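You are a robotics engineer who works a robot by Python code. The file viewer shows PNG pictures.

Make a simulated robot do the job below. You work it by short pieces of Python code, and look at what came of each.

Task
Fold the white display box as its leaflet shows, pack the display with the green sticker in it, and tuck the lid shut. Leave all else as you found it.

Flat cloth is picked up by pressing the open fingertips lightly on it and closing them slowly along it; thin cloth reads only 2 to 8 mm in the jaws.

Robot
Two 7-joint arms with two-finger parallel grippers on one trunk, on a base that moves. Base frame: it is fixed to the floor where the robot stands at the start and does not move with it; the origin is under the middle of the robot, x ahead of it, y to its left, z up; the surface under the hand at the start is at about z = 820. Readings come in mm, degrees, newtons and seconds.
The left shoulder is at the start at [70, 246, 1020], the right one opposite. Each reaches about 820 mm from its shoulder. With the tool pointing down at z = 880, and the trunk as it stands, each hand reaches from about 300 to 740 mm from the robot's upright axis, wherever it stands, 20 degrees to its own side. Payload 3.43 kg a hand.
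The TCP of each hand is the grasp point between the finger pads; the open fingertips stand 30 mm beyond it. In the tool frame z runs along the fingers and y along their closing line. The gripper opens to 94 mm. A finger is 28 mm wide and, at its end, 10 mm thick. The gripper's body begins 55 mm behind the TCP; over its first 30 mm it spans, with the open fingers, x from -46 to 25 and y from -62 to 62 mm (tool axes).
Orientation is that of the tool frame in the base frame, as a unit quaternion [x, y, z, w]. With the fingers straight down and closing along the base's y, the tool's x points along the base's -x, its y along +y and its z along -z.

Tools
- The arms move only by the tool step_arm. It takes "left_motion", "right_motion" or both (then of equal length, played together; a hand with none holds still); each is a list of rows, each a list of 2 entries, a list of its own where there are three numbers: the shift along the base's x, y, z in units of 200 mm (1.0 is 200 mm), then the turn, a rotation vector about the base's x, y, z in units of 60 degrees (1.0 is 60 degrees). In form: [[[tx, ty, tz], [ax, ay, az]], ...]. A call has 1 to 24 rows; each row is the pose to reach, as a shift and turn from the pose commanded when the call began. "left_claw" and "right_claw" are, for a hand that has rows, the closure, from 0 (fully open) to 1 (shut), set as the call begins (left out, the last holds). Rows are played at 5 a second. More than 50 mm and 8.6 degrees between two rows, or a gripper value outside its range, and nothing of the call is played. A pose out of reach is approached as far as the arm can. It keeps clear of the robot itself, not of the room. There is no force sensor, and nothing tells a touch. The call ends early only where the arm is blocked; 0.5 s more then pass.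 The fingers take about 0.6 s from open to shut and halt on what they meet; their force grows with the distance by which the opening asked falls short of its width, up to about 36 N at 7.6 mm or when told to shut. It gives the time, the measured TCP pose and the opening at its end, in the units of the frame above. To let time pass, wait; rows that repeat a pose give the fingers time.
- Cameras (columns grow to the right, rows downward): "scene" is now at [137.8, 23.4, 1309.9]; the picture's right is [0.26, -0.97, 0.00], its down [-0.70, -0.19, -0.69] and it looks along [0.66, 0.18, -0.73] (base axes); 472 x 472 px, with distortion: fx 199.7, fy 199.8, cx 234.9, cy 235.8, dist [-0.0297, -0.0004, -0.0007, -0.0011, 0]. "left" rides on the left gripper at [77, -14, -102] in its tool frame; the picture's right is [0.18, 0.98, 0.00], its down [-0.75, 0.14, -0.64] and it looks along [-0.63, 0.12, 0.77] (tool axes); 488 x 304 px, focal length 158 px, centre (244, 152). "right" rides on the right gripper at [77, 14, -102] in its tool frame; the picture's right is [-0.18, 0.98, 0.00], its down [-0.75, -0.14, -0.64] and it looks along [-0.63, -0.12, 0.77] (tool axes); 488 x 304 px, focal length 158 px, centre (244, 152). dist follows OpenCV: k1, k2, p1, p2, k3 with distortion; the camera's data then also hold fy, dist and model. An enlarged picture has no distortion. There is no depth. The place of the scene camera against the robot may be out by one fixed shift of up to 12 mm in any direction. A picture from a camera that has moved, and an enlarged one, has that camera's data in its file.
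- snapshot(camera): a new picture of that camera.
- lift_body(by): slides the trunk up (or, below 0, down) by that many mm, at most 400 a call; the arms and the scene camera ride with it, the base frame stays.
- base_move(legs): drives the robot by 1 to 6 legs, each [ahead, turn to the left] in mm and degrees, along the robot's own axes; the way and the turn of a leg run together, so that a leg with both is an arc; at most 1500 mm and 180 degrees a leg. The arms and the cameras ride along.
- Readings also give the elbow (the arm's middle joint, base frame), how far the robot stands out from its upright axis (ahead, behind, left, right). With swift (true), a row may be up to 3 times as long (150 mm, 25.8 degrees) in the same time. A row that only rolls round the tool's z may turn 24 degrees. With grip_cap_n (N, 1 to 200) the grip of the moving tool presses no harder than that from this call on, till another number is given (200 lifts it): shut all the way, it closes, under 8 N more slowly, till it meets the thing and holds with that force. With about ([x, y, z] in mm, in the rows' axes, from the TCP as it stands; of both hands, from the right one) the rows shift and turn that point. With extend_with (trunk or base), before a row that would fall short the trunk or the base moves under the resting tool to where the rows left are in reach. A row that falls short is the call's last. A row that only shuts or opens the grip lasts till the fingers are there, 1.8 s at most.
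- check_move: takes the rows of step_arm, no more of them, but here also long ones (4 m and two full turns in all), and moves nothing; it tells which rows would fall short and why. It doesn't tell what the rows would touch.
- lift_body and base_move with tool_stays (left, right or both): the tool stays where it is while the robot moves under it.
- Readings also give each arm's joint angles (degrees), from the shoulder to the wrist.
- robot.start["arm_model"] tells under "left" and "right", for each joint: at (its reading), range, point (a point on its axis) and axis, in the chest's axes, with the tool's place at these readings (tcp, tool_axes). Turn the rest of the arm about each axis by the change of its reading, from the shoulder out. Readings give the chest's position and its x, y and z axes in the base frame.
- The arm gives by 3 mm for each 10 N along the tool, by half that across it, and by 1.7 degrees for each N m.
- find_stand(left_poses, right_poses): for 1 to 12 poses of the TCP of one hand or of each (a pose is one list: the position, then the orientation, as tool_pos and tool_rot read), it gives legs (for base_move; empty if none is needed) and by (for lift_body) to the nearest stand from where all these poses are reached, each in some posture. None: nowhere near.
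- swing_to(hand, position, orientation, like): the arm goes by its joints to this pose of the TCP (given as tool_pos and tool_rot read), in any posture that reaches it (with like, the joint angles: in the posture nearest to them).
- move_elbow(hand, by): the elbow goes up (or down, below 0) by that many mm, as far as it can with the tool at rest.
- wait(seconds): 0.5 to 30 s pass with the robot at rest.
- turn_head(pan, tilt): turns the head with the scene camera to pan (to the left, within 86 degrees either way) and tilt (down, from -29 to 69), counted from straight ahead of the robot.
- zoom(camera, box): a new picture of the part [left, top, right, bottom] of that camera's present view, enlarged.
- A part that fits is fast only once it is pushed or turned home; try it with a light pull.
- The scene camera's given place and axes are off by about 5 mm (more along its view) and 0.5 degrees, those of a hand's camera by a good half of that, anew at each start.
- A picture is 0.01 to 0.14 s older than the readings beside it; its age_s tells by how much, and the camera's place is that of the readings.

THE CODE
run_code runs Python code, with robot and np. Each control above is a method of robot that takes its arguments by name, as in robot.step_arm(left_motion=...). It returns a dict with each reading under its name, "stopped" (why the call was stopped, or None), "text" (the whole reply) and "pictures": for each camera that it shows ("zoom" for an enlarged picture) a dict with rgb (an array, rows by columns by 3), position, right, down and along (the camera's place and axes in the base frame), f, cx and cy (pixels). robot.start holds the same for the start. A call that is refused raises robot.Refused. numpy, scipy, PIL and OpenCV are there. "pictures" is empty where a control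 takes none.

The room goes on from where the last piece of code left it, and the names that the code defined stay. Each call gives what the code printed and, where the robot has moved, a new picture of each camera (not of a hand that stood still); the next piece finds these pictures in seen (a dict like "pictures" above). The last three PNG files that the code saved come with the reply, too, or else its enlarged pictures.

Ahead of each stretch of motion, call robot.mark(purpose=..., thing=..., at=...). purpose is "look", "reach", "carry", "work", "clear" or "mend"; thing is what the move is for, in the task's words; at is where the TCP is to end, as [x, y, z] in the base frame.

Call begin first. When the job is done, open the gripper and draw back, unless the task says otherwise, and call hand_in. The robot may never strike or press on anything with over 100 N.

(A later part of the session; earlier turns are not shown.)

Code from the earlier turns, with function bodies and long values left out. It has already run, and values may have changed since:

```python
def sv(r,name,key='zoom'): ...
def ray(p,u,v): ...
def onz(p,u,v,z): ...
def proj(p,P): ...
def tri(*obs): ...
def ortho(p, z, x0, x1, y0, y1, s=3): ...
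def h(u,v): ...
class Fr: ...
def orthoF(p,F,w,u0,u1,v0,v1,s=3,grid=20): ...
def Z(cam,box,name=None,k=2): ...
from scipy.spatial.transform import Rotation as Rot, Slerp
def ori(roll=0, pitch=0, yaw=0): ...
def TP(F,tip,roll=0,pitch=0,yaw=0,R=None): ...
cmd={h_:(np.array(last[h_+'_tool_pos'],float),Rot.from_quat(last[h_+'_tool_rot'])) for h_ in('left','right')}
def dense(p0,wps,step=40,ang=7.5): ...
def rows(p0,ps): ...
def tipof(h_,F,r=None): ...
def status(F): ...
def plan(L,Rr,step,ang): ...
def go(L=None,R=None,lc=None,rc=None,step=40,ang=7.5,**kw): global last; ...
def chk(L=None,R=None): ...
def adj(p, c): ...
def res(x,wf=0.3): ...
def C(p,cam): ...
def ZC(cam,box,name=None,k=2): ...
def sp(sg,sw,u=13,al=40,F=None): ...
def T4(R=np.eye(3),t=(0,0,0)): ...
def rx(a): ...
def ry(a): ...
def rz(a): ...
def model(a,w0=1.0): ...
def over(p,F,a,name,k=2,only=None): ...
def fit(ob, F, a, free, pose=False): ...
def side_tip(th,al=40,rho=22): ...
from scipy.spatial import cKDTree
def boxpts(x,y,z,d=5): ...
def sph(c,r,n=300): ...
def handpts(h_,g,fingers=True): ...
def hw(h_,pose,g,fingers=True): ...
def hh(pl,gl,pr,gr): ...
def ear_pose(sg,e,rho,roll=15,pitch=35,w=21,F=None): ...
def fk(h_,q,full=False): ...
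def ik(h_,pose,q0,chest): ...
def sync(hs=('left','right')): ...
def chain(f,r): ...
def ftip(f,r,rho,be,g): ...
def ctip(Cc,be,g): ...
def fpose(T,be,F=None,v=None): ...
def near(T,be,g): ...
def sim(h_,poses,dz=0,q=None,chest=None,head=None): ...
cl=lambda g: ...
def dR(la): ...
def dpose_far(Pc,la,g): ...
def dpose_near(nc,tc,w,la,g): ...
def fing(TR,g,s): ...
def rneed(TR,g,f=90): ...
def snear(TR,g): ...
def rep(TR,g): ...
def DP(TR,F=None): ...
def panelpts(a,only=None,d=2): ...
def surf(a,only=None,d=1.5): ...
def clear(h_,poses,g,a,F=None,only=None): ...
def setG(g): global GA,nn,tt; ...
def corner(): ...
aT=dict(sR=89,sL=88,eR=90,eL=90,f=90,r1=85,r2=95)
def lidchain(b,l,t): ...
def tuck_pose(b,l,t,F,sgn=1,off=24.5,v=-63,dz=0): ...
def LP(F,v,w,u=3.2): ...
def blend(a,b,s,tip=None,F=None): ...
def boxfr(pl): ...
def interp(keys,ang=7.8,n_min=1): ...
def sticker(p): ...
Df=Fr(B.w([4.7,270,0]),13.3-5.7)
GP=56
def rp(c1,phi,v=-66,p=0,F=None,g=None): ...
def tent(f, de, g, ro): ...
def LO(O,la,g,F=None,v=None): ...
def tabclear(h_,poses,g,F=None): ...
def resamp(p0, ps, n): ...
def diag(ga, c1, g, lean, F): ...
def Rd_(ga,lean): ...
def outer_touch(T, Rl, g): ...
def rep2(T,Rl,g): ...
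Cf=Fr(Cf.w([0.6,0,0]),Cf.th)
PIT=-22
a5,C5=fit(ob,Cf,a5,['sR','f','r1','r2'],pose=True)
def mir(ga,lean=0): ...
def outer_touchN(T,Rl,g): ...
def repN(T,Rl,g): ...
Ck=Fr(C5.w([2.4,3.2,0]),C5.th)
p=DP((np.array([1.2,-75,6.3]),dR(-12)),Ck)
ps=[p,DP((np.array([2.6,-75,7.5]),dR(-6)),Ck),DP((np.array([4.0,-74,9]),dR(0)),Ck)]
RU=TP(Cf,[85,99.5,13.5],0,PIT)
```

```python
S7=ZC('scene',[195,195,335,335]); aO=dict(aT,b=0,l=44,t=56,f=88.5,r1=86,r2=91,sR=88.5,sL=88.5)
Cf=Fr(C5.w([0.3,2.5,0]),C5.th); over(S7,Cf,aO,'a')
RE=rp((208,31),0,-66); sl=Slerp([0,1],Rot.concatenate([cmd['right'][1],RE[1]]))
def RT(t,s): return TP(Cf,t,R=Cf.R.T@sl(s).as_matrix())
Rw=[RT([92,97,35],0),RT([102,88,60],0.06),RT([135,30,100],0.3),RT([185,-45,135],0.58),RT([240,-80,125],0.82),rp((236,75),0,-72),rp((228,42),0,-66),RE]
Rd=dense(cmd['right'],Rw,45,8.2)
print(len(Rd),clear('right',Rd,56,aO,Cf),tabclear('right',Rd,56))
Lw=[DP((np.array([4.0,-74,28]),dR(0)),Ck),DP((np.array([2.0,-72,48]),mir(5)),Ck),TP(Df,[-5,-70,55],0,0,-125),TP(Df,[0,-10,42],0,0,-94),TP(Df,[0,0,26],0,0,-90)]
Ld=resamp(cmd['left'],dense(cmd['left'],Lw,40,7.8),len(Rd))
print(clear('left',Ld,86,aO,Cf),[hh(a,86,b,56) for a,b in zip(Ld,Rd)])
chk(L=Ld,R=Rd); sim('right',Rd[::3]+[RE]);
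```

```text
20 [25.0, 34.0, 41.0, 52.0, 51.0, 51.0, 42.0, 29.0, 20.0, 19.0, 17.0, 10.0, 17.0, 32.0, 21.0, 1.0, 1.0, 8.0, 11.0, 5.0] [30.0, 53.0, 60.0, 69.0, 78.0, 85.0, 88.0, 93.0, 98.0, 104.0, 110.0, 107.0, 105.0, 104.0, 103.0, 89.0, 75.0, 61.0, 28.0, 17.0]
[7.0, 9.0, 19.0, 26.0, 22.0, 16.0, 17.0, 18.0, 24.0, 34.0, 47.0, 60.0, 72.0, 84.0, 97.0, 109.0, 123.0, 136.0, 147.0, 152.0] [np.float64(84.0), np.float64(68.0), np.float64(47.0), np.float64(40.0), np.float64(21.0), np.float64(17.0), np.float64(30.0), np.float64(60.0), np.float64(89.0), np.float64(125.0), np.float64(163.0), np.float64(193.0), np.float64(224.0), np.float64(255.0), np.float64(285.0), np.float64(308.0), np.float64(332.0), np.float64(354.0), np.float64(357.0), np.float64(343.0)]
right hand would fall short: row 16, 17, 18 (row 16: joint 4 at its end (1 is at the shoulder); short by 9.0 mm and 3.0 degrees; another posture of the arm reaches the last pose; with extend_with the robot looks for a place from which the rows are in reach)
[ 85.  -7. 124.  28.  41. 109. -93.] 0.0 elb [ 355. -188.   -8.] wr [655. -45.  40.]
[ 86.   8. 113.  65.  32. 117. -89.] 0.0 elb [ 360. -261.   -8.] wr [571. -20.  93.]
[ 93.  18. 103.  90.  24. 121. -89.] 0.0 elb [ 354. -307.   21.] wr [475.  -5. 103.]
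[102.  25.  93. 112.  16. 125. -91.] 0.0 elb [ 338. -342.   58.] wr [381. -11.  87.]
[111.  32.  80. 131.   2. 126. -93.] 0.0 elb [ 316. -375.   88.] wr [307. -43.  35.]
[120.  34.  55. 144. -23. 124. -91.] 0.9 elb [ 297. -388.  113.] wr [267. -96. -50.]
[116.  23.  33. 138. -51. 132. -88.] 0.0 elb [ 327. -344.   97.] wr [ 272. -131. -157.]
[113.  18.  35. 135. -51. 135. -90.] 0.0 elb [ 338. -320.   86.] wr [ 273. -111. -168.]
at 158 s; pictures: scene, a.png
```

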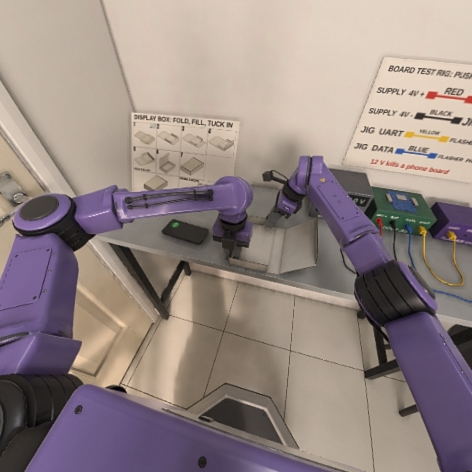

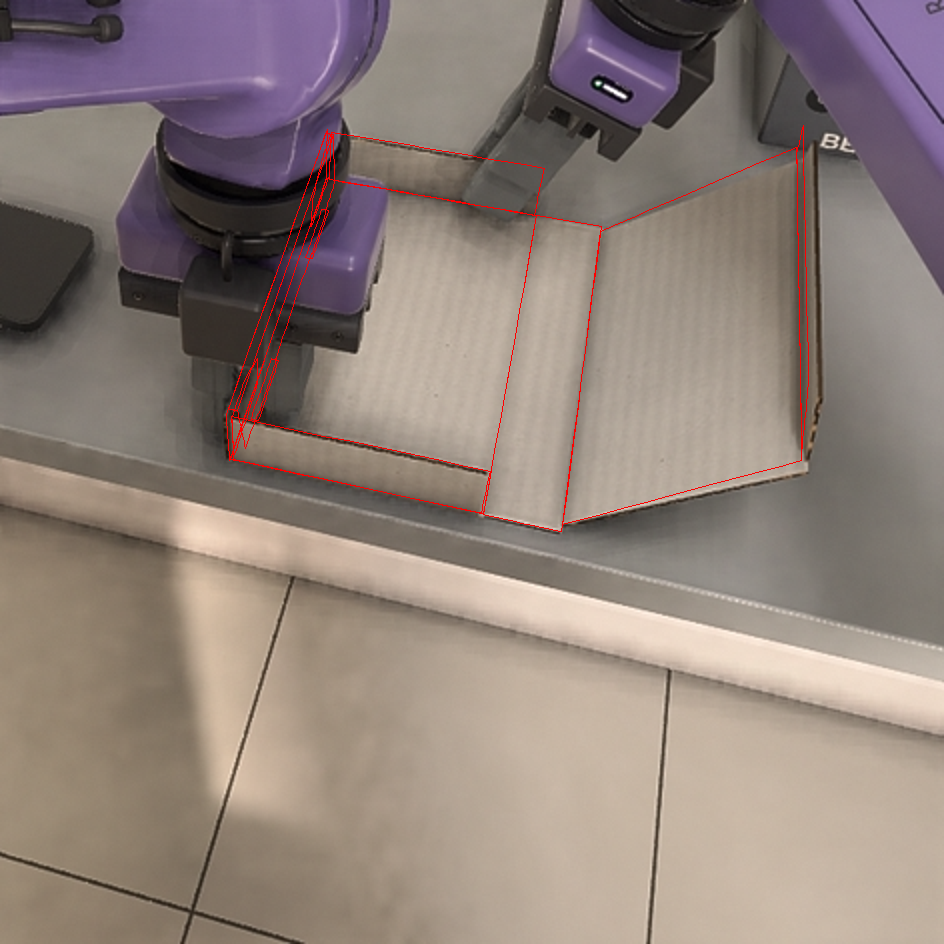

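```python
ob=[(S7,'sideR',0,(233,459)),(S7,'sideR',2,(489,472)),(S7,'sideR',3,(483,514)),(S7,'back',1,(560,531)),(S7,'back',2,(601,228)),(S7,'lid',1,(807,472)),(S7,'lid',2,(804,154)),(S7,'tuck',1,(821,400)),(S7,'tuck',2,(816,147)),(S7,'sideL',1,(333,133))]
aO,Cf=fit(ob,Cf,aO,['l','t'],pose=True)
RE=rp((208,29),0,-66); sl=Slerp([0,1],Rot.concatenate([cmd['right'][1],RE[1]]))
Rw=[RT([92,95,35],0),RT([102,88,58],0.02),RT([128,20,80],0.17),RT([165,-85,85],0.45),RT([215,-125,55],0.78),rp((207,31),0,-106),RE]
Rd=dense(cmd['right'],Rw,45,8.2)
print(len(Rd),clear('right',Rd,56,aO,Cf),tabclear('right',Rd,56))
Ld=dense(cmd['left'],Lw,40,7.8); Ld=resamp(cmd['left'],Ld,16); print(len(Ld)); Ld+=[Ld[-1]]*(len(Rd)-len(Ld))
print(clear('left',Ld,86,aO,Cf),[int(hh(a,86,b,56)) for a,b in zip(Ld,Rd)])
chk(L=Ld,R=Rd); sim('right',Rd[::3]+[RE]);
```

```text
{'l': 40.1, 't': 55.7, 'du': -0.2, 'dv': 0.0, 'dth': -0.3} res mm [-0.2, 0.2, -0.3, -0.0, -1.5, 0.0, 0.1, 0.8, 0.4, -0.3, 0.9, 0.8, 0.5, 2.8, 0.4, -0.9, 0.1, -3.8, -0.4, -0.4]
21 [27.0, 31.0, 33.0, 48.0, 50.0, 43.0, 37.0, 31.0, 26.0, 27.0, 22.0, 20.0, 22.0, 28.0, 32.0, 33.0, 26.0, 20.0, 17.0, 16.0, 2.0] [30.0, 52.0, 57.0, 63.0, 70.0, 70.0, 67.0, 65.0, 64.0, 65.0, 60.0, 55.0, 52.0, 50.0, 49.0, 49.0, 40.0, 31.0, 24.0, 18.0, 15.0]
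16
[7.0, 13.0, 25.0, 23.0, 16.0, 17.0, 22.0, 34.0, 50.0, 67.0, 81.0, 97.0, 113.0, 129.0, 145.0, 151.0, 151.0, 151.0, 151.0, 151.0, 151.0] [82, 81, 68, 49, 39, 37, 64, 93, 135, 177, 203, 229, 252, 275, 299, 321, 329, 336, 342, 349, 343]
every row is in reach
[ 84.  -5. 124.  31.  40. 109. -92.] 0.0 elb [ 356. -194.  -12.] wr [652. -46.  40.]
[ 83.  11. 117.  69.  34. 118. -85.] 0.0 elb [ 359. -274.  -23.] wr [571. -37.  86.]
[ 87.  21. 107.  97.  26. 123. -82.] 0.0 elb [ 351. -321.   -5.] wr [459. -18.  88.]
[ 97.  25.  95. 119.  17. 130. -81.] 0.0 elb [ 343. -342.   35.] wr [346.  -7.  63.]
[105.  25.  79. 132.   4. 131. -81.] 0.0 elb [ 335. -344.   68.] wr [283. -19.   2.]
[117.  18.  59. 142. -12. 136. -78.] 0.0 elb [ 330. -312.  114.] wr [229. -48. -68.]
[123.   3.  37. 142. -30. 140. -74.] 0.0 elb [ 326. -243.  139.] wr [ 228.  -91. -144.]
[122.   3.  29. 135. -35. 133. -72.] 0.0 elb [ 330. -246.  131.] wr [ 271. -109. -170.]
at 158 s; pictures: scene
```

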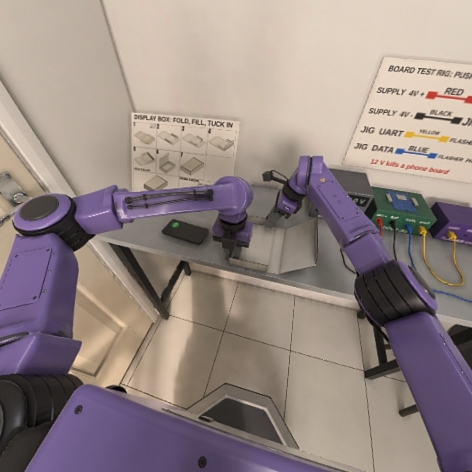

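```python
RE=rp((215,29),0,-66)
Rw=[RT([92,95,35],0),RT([102,88,58],0.02),RT([128,20,80],0.17),RT([165,-85,85],0.45),RT([215,-122,52],0.78),rp((211,27),0,-102),RE]
Rd=dense(cmd['right'],Rw,45,8.2)
Lw=[DP((np.array([4.0,-74,28]),dR(0)),Ck),DP((np.array([2.0,-72,48]),mir(5)),Ck),TP(Df,[-5,-70,55],0,0,-125),TP(Df,[0,-10,42],0,0,-94),TP(Df,[0,0,24],0,0,-90)]
Ld=resamp(cmd['left'],dense(cmd['left'],Lw,40,7.8),17); Ld+=[Ld[-1]]*(len(Rd)-len(Ld))
print(len(Rd),clear('right',Rd,56,aO,Cf)[-6:],min(hh(a,86,b,56) for a,b in zip(Ld,Rd)))
r=robot.check_move(left_motion=rows(cmd['left'],Ld),right_motion=rows(cmd['right'],Rd))['text']; print(r)
if 'every row' in r:
    robot.mark(purpose='reach',thing='display with the green sticker',at=TP(Df,[0,0,2],0,0,-90)[0].tolist())
    go(L=Ld,R=Rd,lc=cl(86),rc=cl(GP),step=49,ang=8.55)
    status(Df)
    D2=ZC('left',[120,0,380,200],'a');orthoF(D2,Df,11,-60,60,-90,100,4,grid=10).save('b.png')
    S7=ZC('scene',[195,195,345,345]); over(S7,Cf,aO,'c')
```

```text
21 [29.0, 22.0, 16.0, 13.0, 14.0, 7.0] 33.0
every row is in reach
left tip [-2.3  1.2 24.6] err [-2.2  1.4  0.6] [-0.2  0.1 -0.3] w 85.4 q [110.0, 54.9, 70.5, 89.8, -45.0, -105.5, -30.7]
right tip [ -13.4 -427.7   30.8] err [-3.2  0.2  1.9] [0.3 0.3 0. ] w 55.9 q [121.5, 5.1, 29.1, 135.9, -37.8, 133.3, -73.5]
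t 163.8 chest [17.8, 10.5, 1020.4] stopped None
at 164 s; pictures: scene, right, left, a.png, b.png, c.png
```

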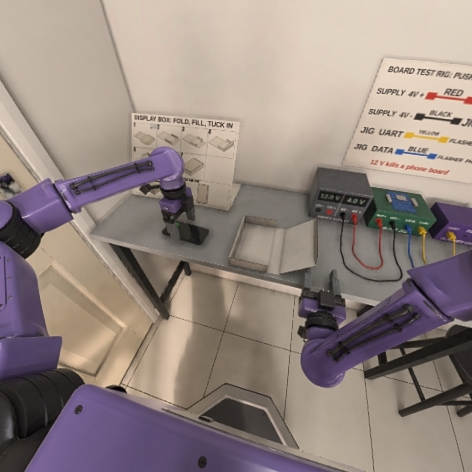

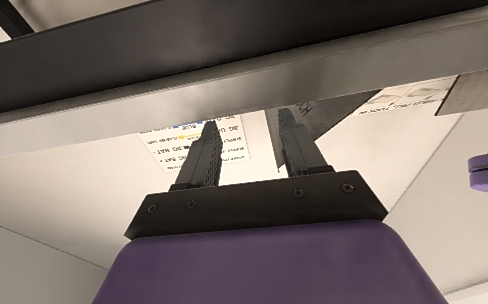

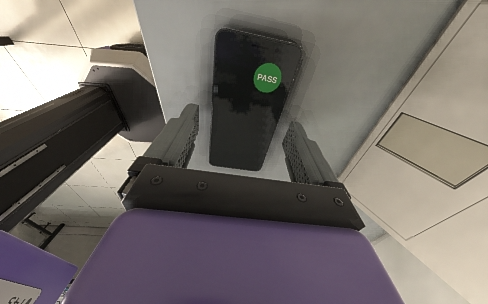

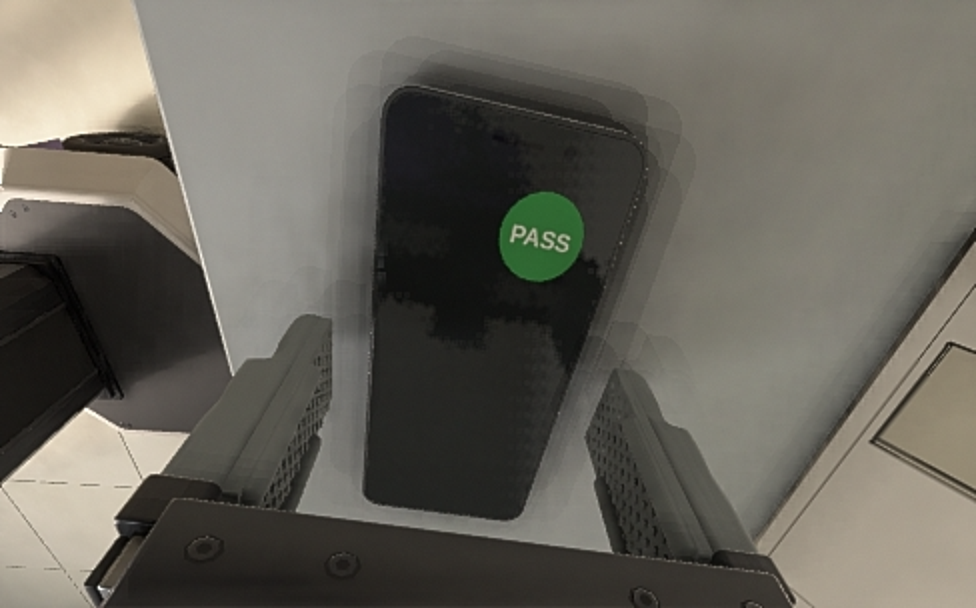

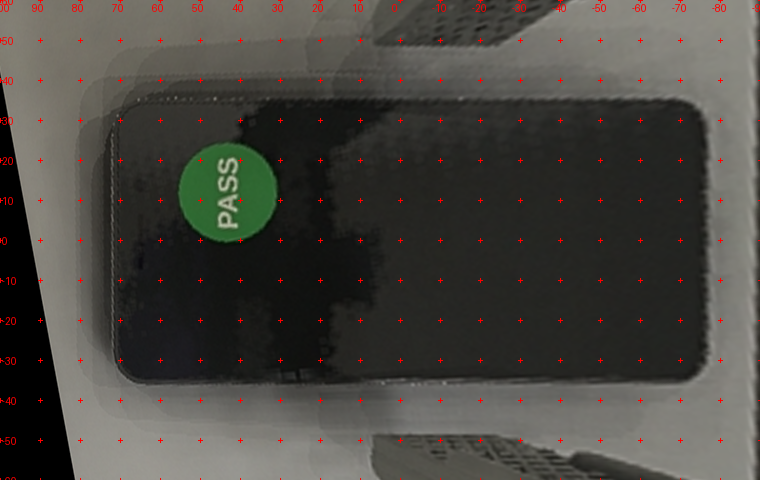

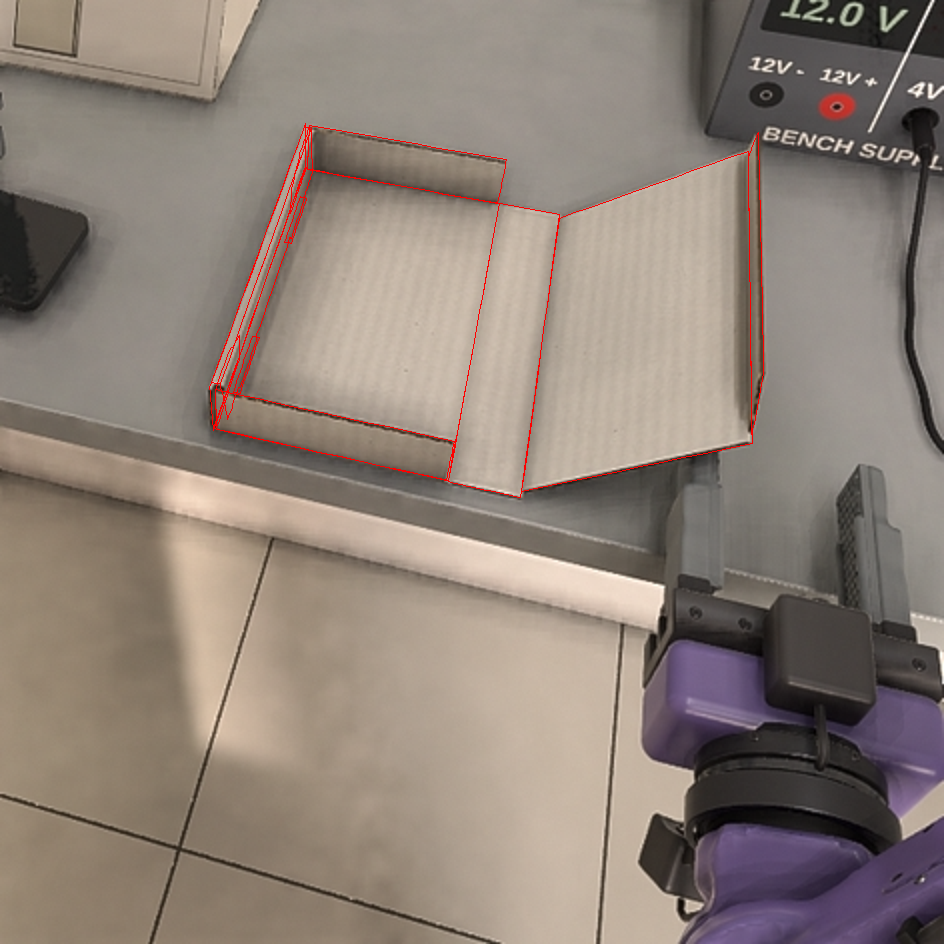

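```python
pg=TP(Df,[2,-3.5,2.2],0,0,-90)
go(L=[pg],step=15)
go(L=[pg],lc=1,grip_cap_n=18)
status(Df)
D2=ZC('left',[120,0,380,200],'a')
```

```text
left tip [-0.6 -3.   2.2] err [-2.5  0.5  0. ] [-0.1  0.2 -0.4] w 69.3 q [108.0, 54.2, 69.6, 89.8, -47.5, -102.1, -31.7]
right tip [ -13.6 -427.8   30.9] err [-3.4  0.1  2. ] [ 0.2  0.2 -0. ] w 55.9 q [121.5, 5.1, 29.1, 135.9, -37.8, 133.3, -73.5]
t 166.0 chest [17.7, 10.4, 1020.4] stopped None
at 166 s; pictures: scene, left, a.png
```

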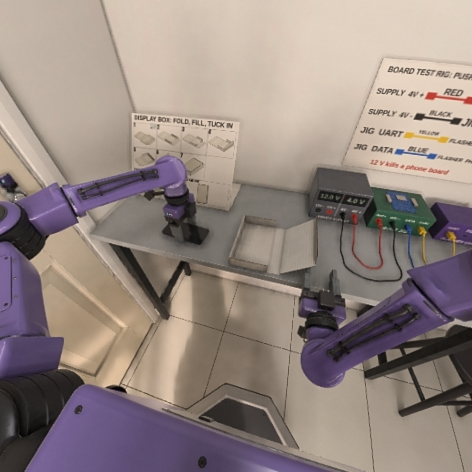

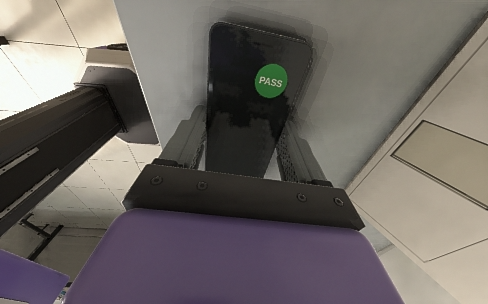

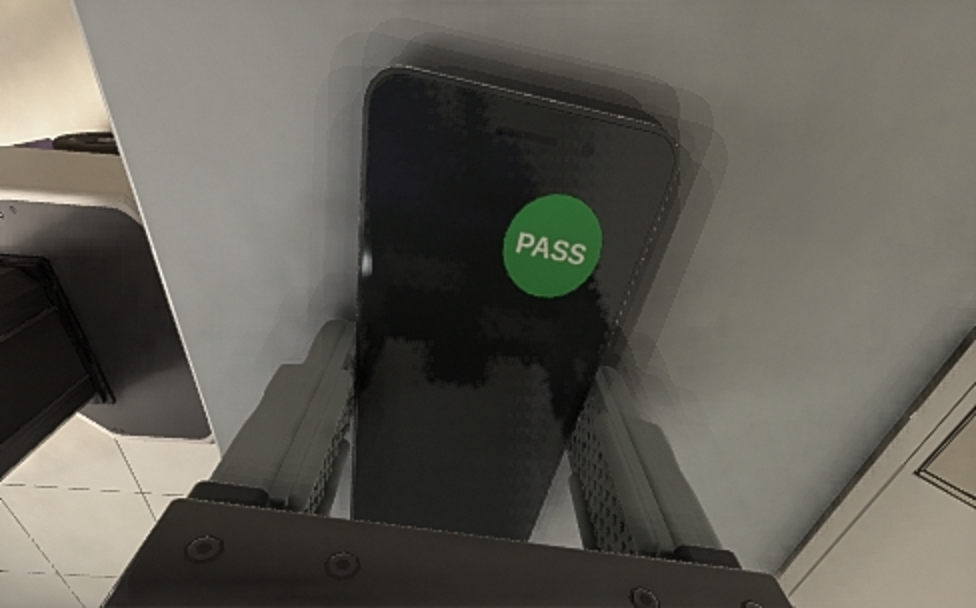

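```python
pp=TP(Cf,[64+1.8,2.3,3.5],0,0,-90)
yaw0=Df.th-Cf.th-90
Lw=[TP(Df,[2,-3.5,25],0,0,-90),TP(Df,[2,-18,48],0,0,-97),TP(Cf,[-60,-2,60],0,0,-90+0.45*(yaw0+90)),TP(Cf,[45,2,56],0,0,-86),TP(Cf,[64,2.3,40],0,0,-90),TP(Cf,[65.8,2.3,18],0,0,-90),TP(Cf,[65.8,2.3,7],0,0,-90),pp]
Ld=dense(cmd['left'],Lw,40,8.2); print(len(Ld))
# the display's underside against the box
dp=boxpts((-74,74),(-35,35),(21,32),4); tr=cKDTree(surf(aO,('side','front','ridge','inner','lid','tuck')))
print([int(tr.query(Cf.l(p[1].apply(dp)+p[0]))[0].min()) for p in Ld]); print(clear('left',Ld,70,aO,Cf,only=('side','front','ridge','inner','lid','tuck')))
r=robot.check_move(left_motion=rows(cmd['left'],Ld))['text']; print(r)
if 'every row' in r:
    robot.mark(purpose='carry',thing='display with the green sticker',at=pp[0].tolist())
    go(L=Ld,step=49,ang=8.55); status(Cf)
    D2=ZC('left',[100,0,420,200]); over(D2,Cf,aO,'a'); S7=ZC('scene',[195,195,315,315],'c')
```

```text
16
[94, 78, 58, 40, 26, 22, 24, 23, 22, 21, 20, 20, 18, 17, 17, 17]
[148.0, 134.0, 110.0, 86.0, 64.0, 44.0, 30.0, 25.0, 25.0, 35.0, 24.0, 22.0, 17.0, 16.0, 12.0, 12.0]
every row is in reach
left tip [64.1  0.4  3.1] err [-1.5 -1.9 -0.4] [-0.1  0.2 -0.2] w 69.3 q [96.0, 22.1, 85.4, 78.4, -49.7, -108.0, -89.8]
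right tip [247.5 -69.2  30.8] err [-0.5 -3.2  1.9] [-0.1  0.3  0.1] w 55.9 q [121.4, 5.0, 29.1, 135.8, -37.9, 133.3, -73.5]
t 169.7 chest [18.6, 10.4, 1021.7] stopped None
at 170 s; pictures: scene, left, a.png, c.png
```

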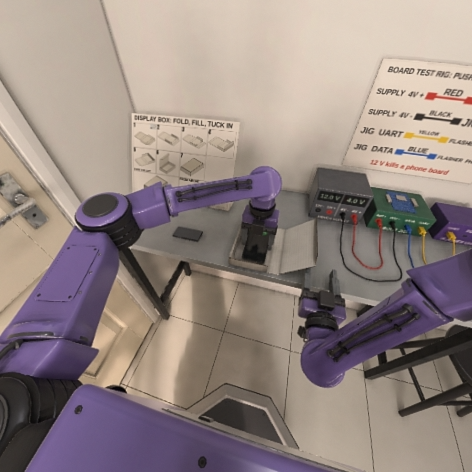

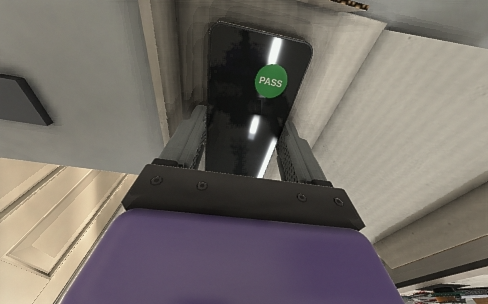

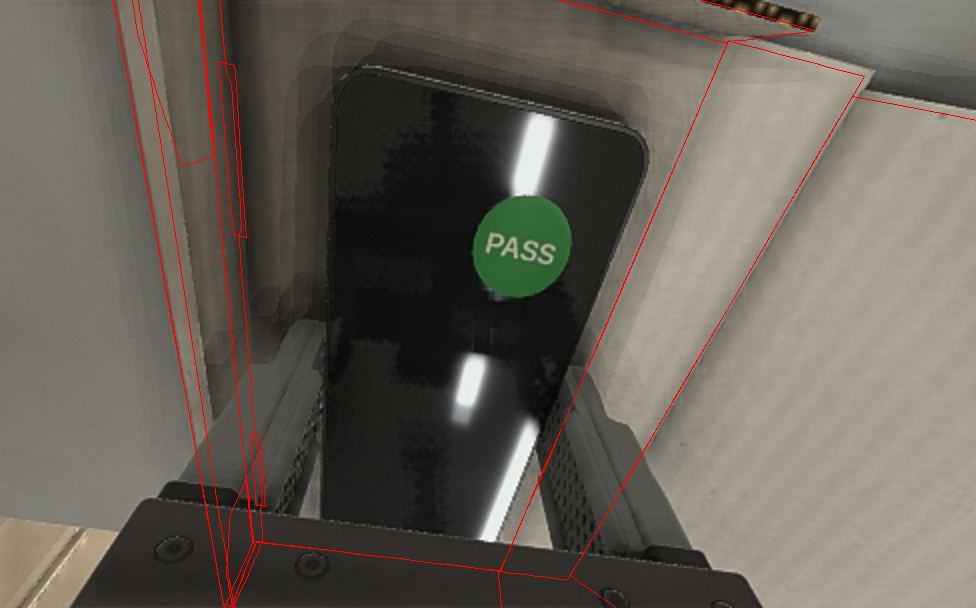

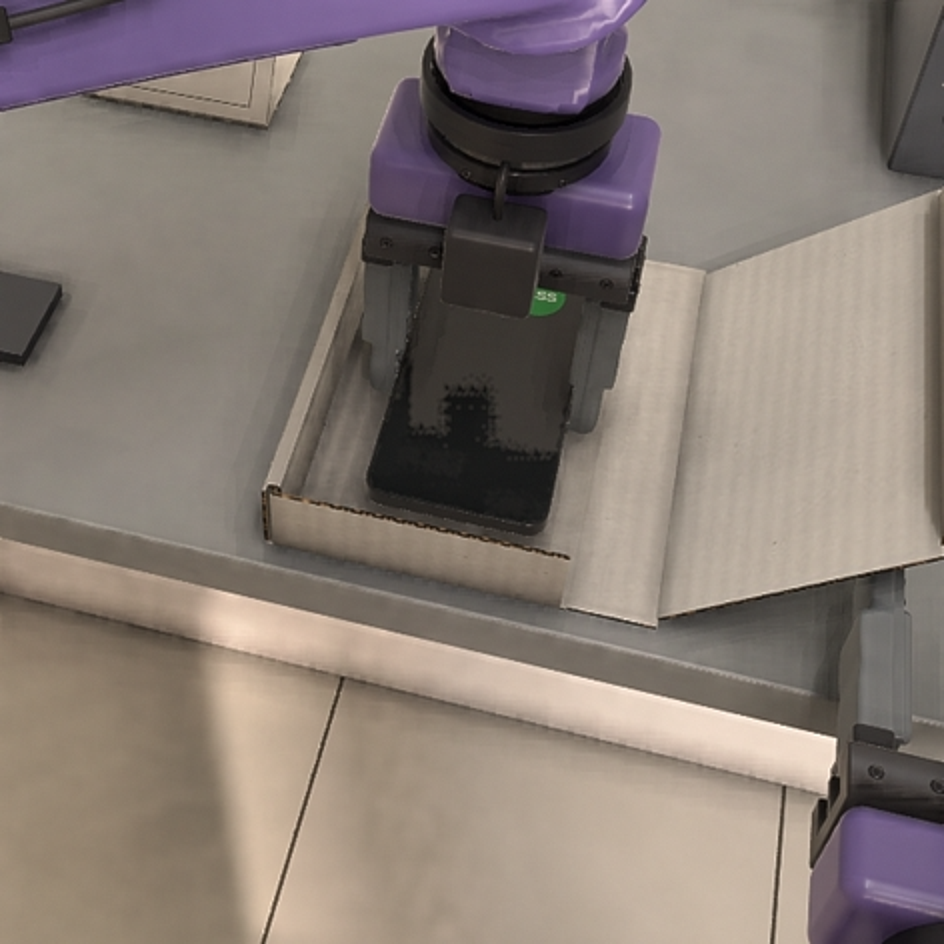

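```python
Pa=ZC('scene',[170,218,208,250],'a'); Pl=ZC('left',[0,65,80,135],'b'); Pb=ZC('scene',[238,240,272,274],'c')
```

```text
at 170 s; pictures: a.png, b.png, c.png
```

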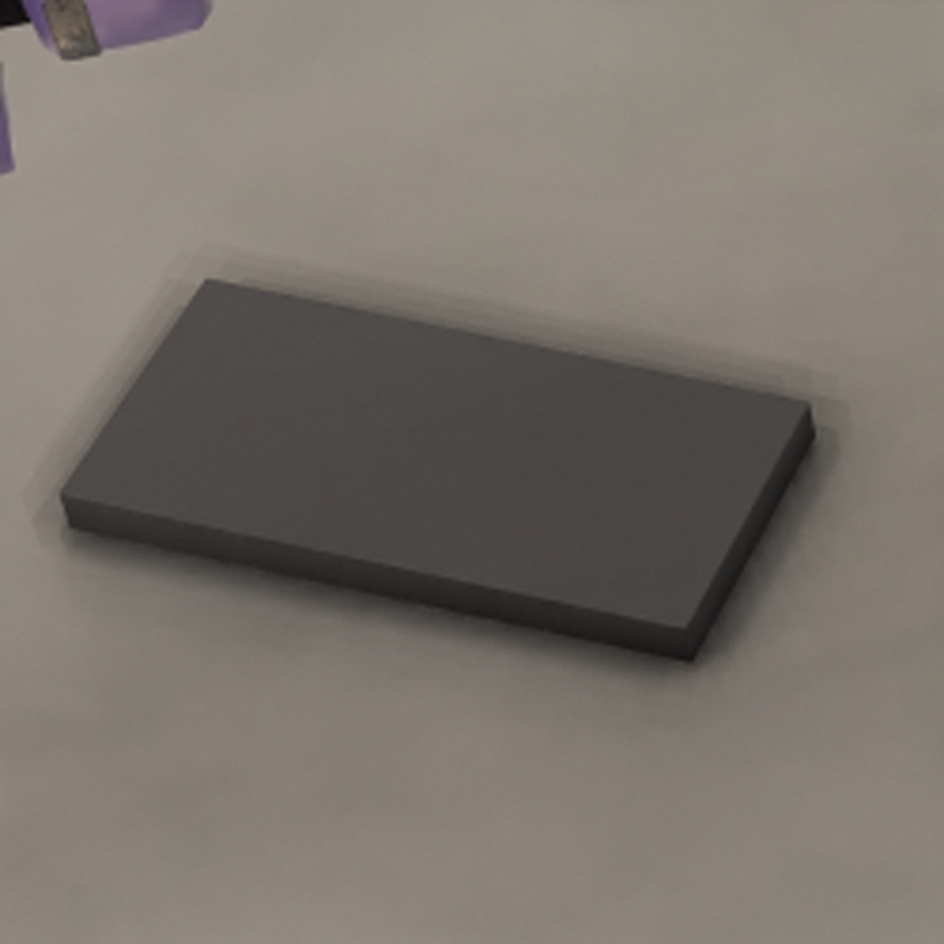

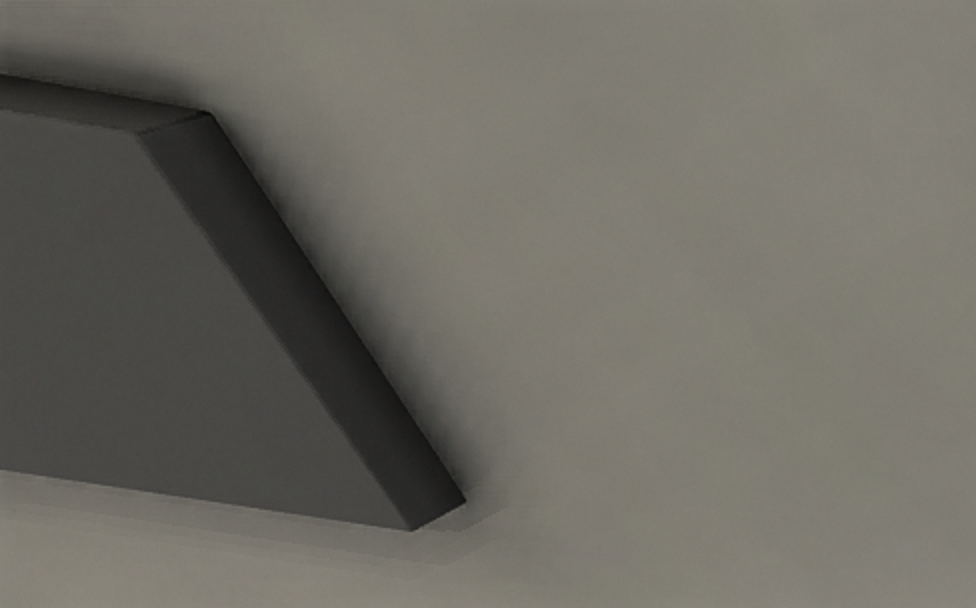

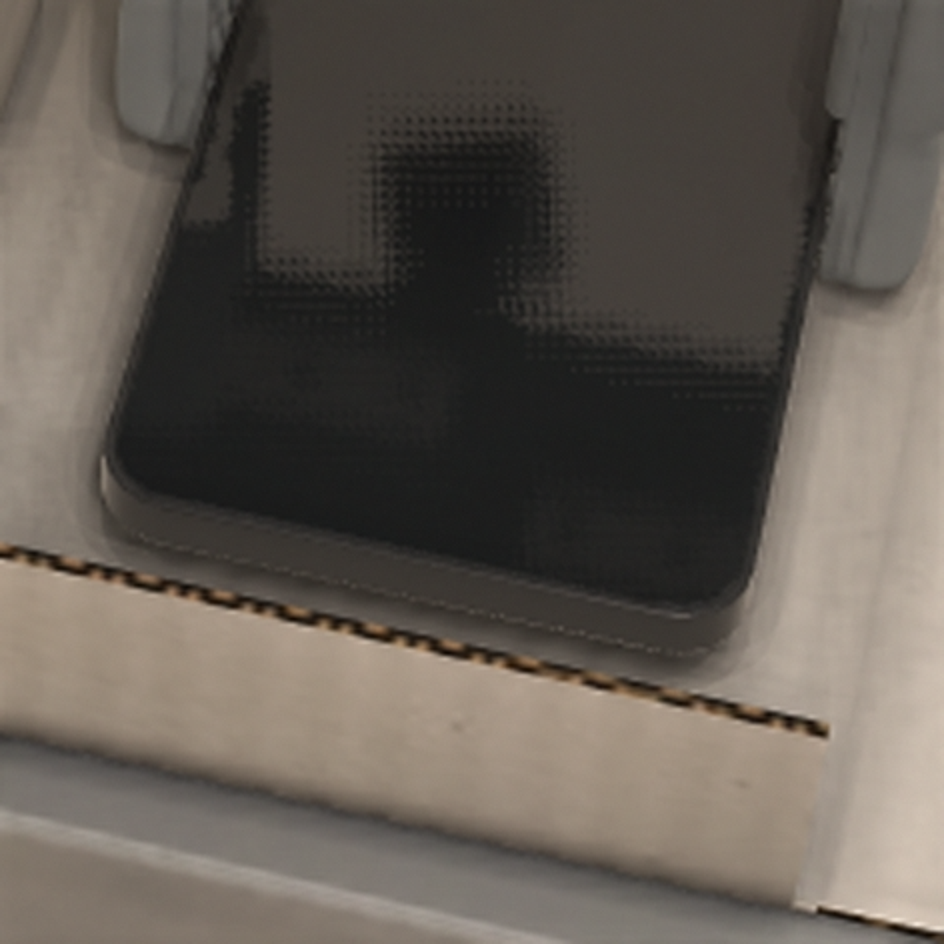

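```python
pp=TP(Cf,[65.8,2.3,1.2],0,0,-90)
go(L=[pp]); 
robot.mark(purpose='clear',thing='display with the green sticker',at=TP(Cf,[64,0,45],0,0,-90)[0].tolist())
GL=79
go(L=[pp],lc=cl(GL),grip_cap_n=200); status(Cf)
def LH(ub,w,v=-48): return TP(Cf,[ub-10-GL/2+1.6,v+2,w],0,0,-90)   # ub: back of the pressing finger
robot.mark(purpose='reach',thing='front wall of the box, to hold it',at=LH(3.5,31)[0].tolist())
go(L=[TP(Cf,[65.8,2.3,24],0,0,-90),TP(Cf,[62,-2,46],0,0,-90),TP(Cf,[25,-20,52],0,0,-90),TP(Cf,[-20,-38,50],0,0,-90),LH(3.5,43)],step=49)
status(Cf)
D2=ZC('left',[240,40,400,190]); over(D2,Cf,aO,'a'); S7=ZC('scene',[195,195,335,335]); over(S7,Cf,aO,'c'); Sb=ZC('scene',[212,230,257,275],'b')
```

```text
left tip [63.6  1.   2.1] err [-2.1 -1.2  0.9] [-0.1  0.2 -0.2] w 79.2 q [95.8, 22.1, 85.3, 78.4, -49.9, -107.8, -89.9]
right tip [247.5 -69.2  30.8] err [-0.5 -3.2  1.9] [-0.1  0.3  0.1] w 55.9 q [121.4, 5.0, 29.1, 135.8, -37.9, 133.4, -73.5]
t 170.7 chest [18.6, 10.3, 1021.7] stopped None
left tip [-44.7 -45.5  41.6] err [-0.3  0.5 -1.4] [-0.1  0.1 -0.2] w 79.2 q [101.7, 44.8, 86.0, 98.8, -43.7, -113.9, -88.9]
right tip [247.6 -69.2  30.9] err [-0.4 -3.2  2. ] [-0.1  0.3  0. ] w 55.9 q [122.2, 5.7, 29.5, 136.4, -37.5, 132.8, -73.7]
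t 172.4 chest [18.1, 10.0, 1017.6] stopped None
at 172 s; pictures: scene, left, a.png, c.png, b.png
```

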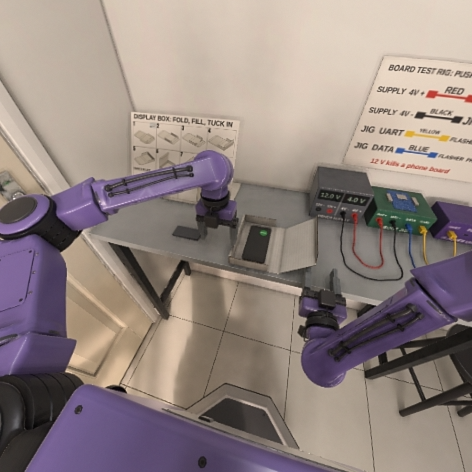

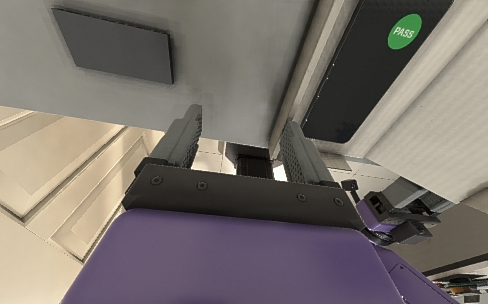

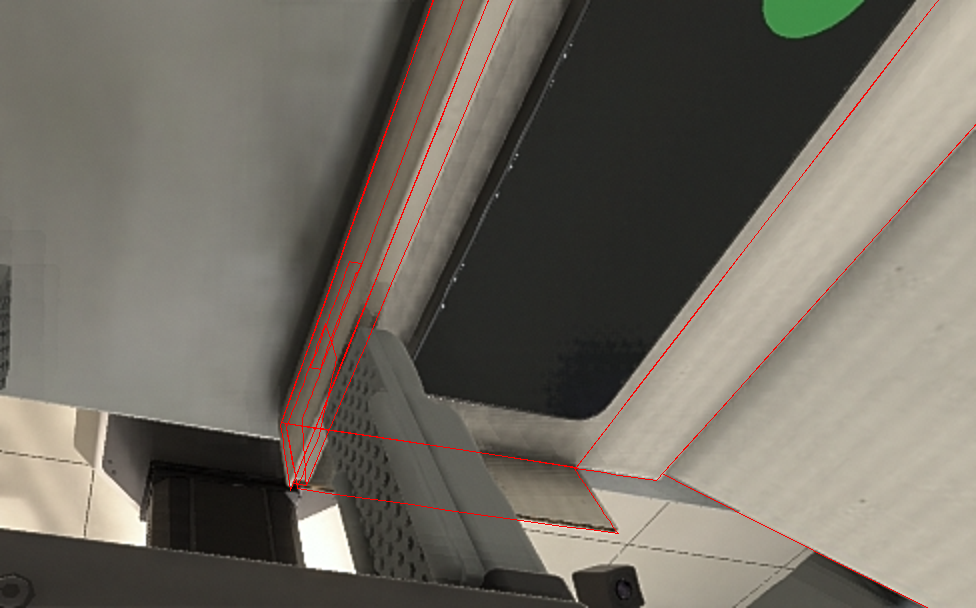

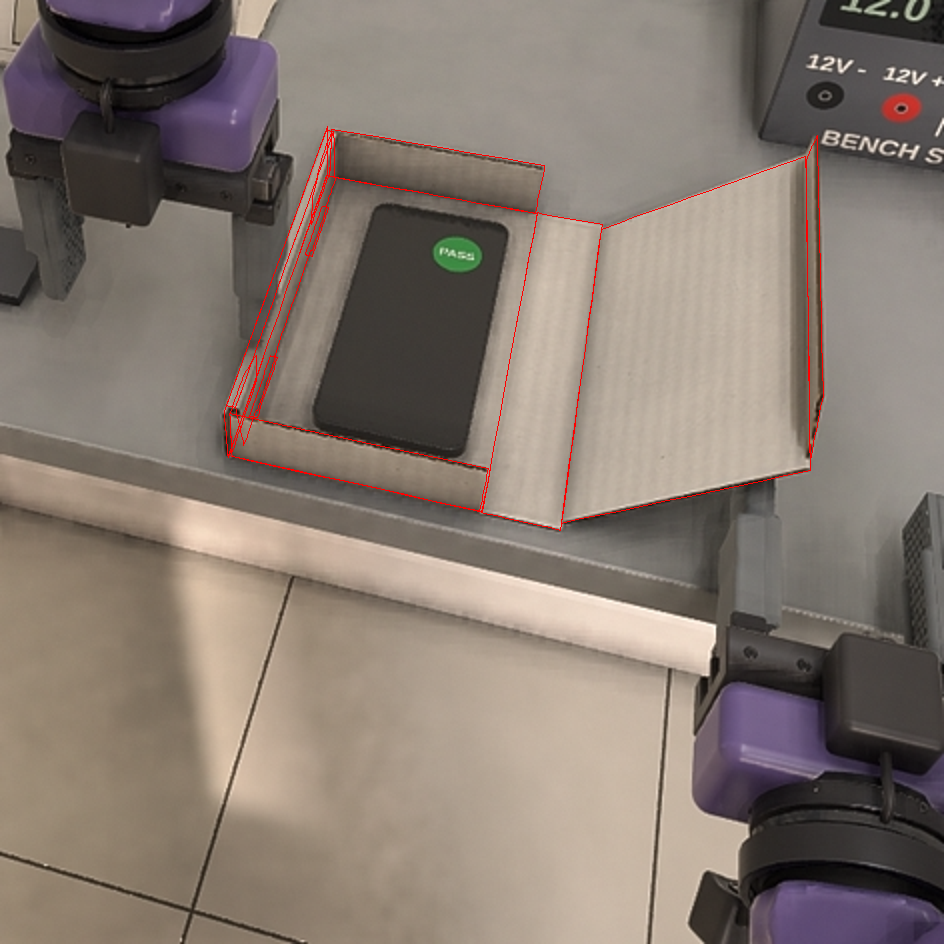

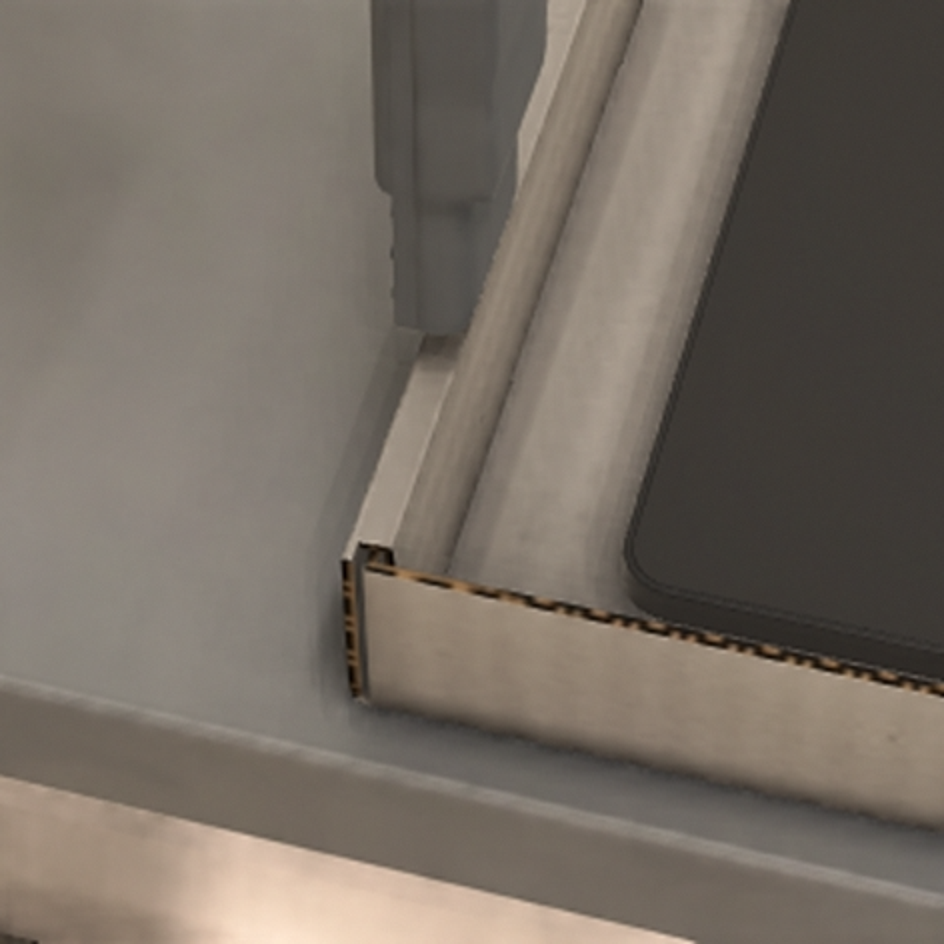

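```python
ROFF=np.array([0.4,-2.0])   # command minus true, (u,w), for the right hand here
def fcorner(phi,top):
    f=np.radians(phi); y2=np.array([np.cos(f),np.sin(f)]); up=np.array([-np.sin(f),np.cos(f)])
    return -4.3*y2+(13.2 if top else -13.2)*up,y2,up
def push(b,l,rho0,phi):
    H,Kc,dl,dt=lidchain(b,l,56); n=np.array([dl[1],-dl[0]]); top=(b+l)<90+phi
    c,y2,up=fcorner(phi,top); return H+(rho0 if top else rho0-26.4)*dl+0.75*n-c
def RP(c1,phi,p,v=-64,g=None): return rp(np.array(c1)+ROFF,phi,v,p,g=g)
st=[(0,40,0,0),(8,46,0,0),(16,52,0,0),(24,58,0,0),(31,65,0,1),(38,72,-2,2),(43,79,-5,3),(47,86,-9,4),(49,93,-13,5),(50.5,100,-17,6),(51,106,-20,7)]
P1=[]
for b,l,phi,p in st:
    c1=push(b,l,86,phi); pose=RP(c1,phi,p); P1.append(pose); a=dict(aO,b=b,l=l)
    H,Kc,dl,dt=lidchain(b,l,56)
    print(b,l,c1.round(1),'tip',(Kc+25.5*dt).round(1),clear('right',[rp(c1,phi,-67,p)],56,a,Cf,only=('lid',)),clear('right',[rp(c1,phi,-67,p)],56,a,Cf,only=('back','side')),clear('left',[LH(3.7,34)],79,a,Cf,only=('lid','tuck')),tabclear('right',[pose],56),hh(LH(3.7,34),79,pose,56))
chk(R=P1); sim('right',P1[::3]);
```

```text
0 40 [215.2  42.1] tip [223.   94.1] [0.0] [67.0] [143.0] [26.0] 197.0
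8 46 [199.6  61.1] tip [197.8 114.9] [0.0] [62.0] [142.0] [45.0] 182.0
16 52 [180.4  76. ] tip [168.7 129.1] [0.0] [59.0] [140.0] [60.0] 163.0
24 58 [158.7  85.9] tip [137.4 136.1] [0.0] [55.0] [126.0] [70.0] 141.0
31 65 [138.6  90.1] tip [106.2 135. ] [0.0] [47.0] [95.0] [74.0] 120.0
38 72 [122.6  90.2] tip [ 76.5 126.7] [0.0] [45.0] [65.0] [72.0] 105.0
43 79 [110.1  86.8] tip [ 54.  113.9] [0.0] [41.0] [43.0] [65.0] 94.0
47 86 [100.2  81.2] tip [36.5 98.3] [0.0] [36.0] [26.0] [54.0] 83.0
49 93 [93.8 74.7] tip [25.4 82.9] [0.0] [28.0] [15.0] [43.0] 76.0
50.5 100 [89.  67.4] tip [17.4 66.9] [1.0] [15.0] [7.0] [31.0] 71.0
51 106 [86.3 61.2] tip [13.3 53.8] [0.0] [7.0] [6.0] [22.0] 68.0
every row is in reach
[123.   8.  30. 137. -37. 131. -74.] 0.0 elb [ 325. -269.  138.] wr [ 274. -117. -156.]
[126.   7.  43. 135. -26. 128. -82.] 0.0 elb [ 318. -262.  152.] wr [ 274.  -60. -113.]
[121.   4.  51. 128. -21. 128. -83.] 0.0 elb [ 329. -244.  133.] wr [ 275.  -11. -103.]
[113.   3.  54. 123. -23. 128. -75.] 0.0 elb [ 343. -236.  100.] wr [ 276.   11. -118.]
at 172 s; pictures: scene
```

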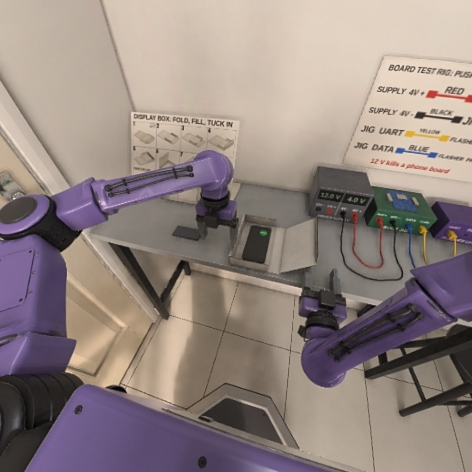

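```python
LHOLD=LH(2.4,31)
robot.mark(purpose='work',thing='lid of the box',at=P1[8][0].tolist())
go(L=[LH(2.4,35),LHOLD],R=[RP((215,36),0,0)]+P1[:9],step=49,ang=8.55)
status(Cf)
aL=dict(aO,b=49,l=93,t=56)
S7=ZC('scene',[200,185,310,295]); over(S7,Cf,aL,'c')
D2=ZC('left',[240,0,488,200]); over(D2,Cf,aL,'a')
```

```text
left tip [-45.4 -48.   32.5] err [-0.  -2.1  1.5] [ 0.1 -0.2 -0.1] w 79.1 q [100.5, 45.5, 85.8, 99.4, -45.6, -112.1, -89.8]
right tip [126.3 -66.3  68.5] err [ 0.1 -2.3  3.4] [-0.3  0.3  0.2] w 55.8 q [116.5, 2.6, 53.7, 125.2, -21.4, 127.8, -76.7]
t 175.0 chest [18.6, 10.6, 1019.2] stopped None
at 175 s; pictures: scene, right, left, c.png, a.png
```

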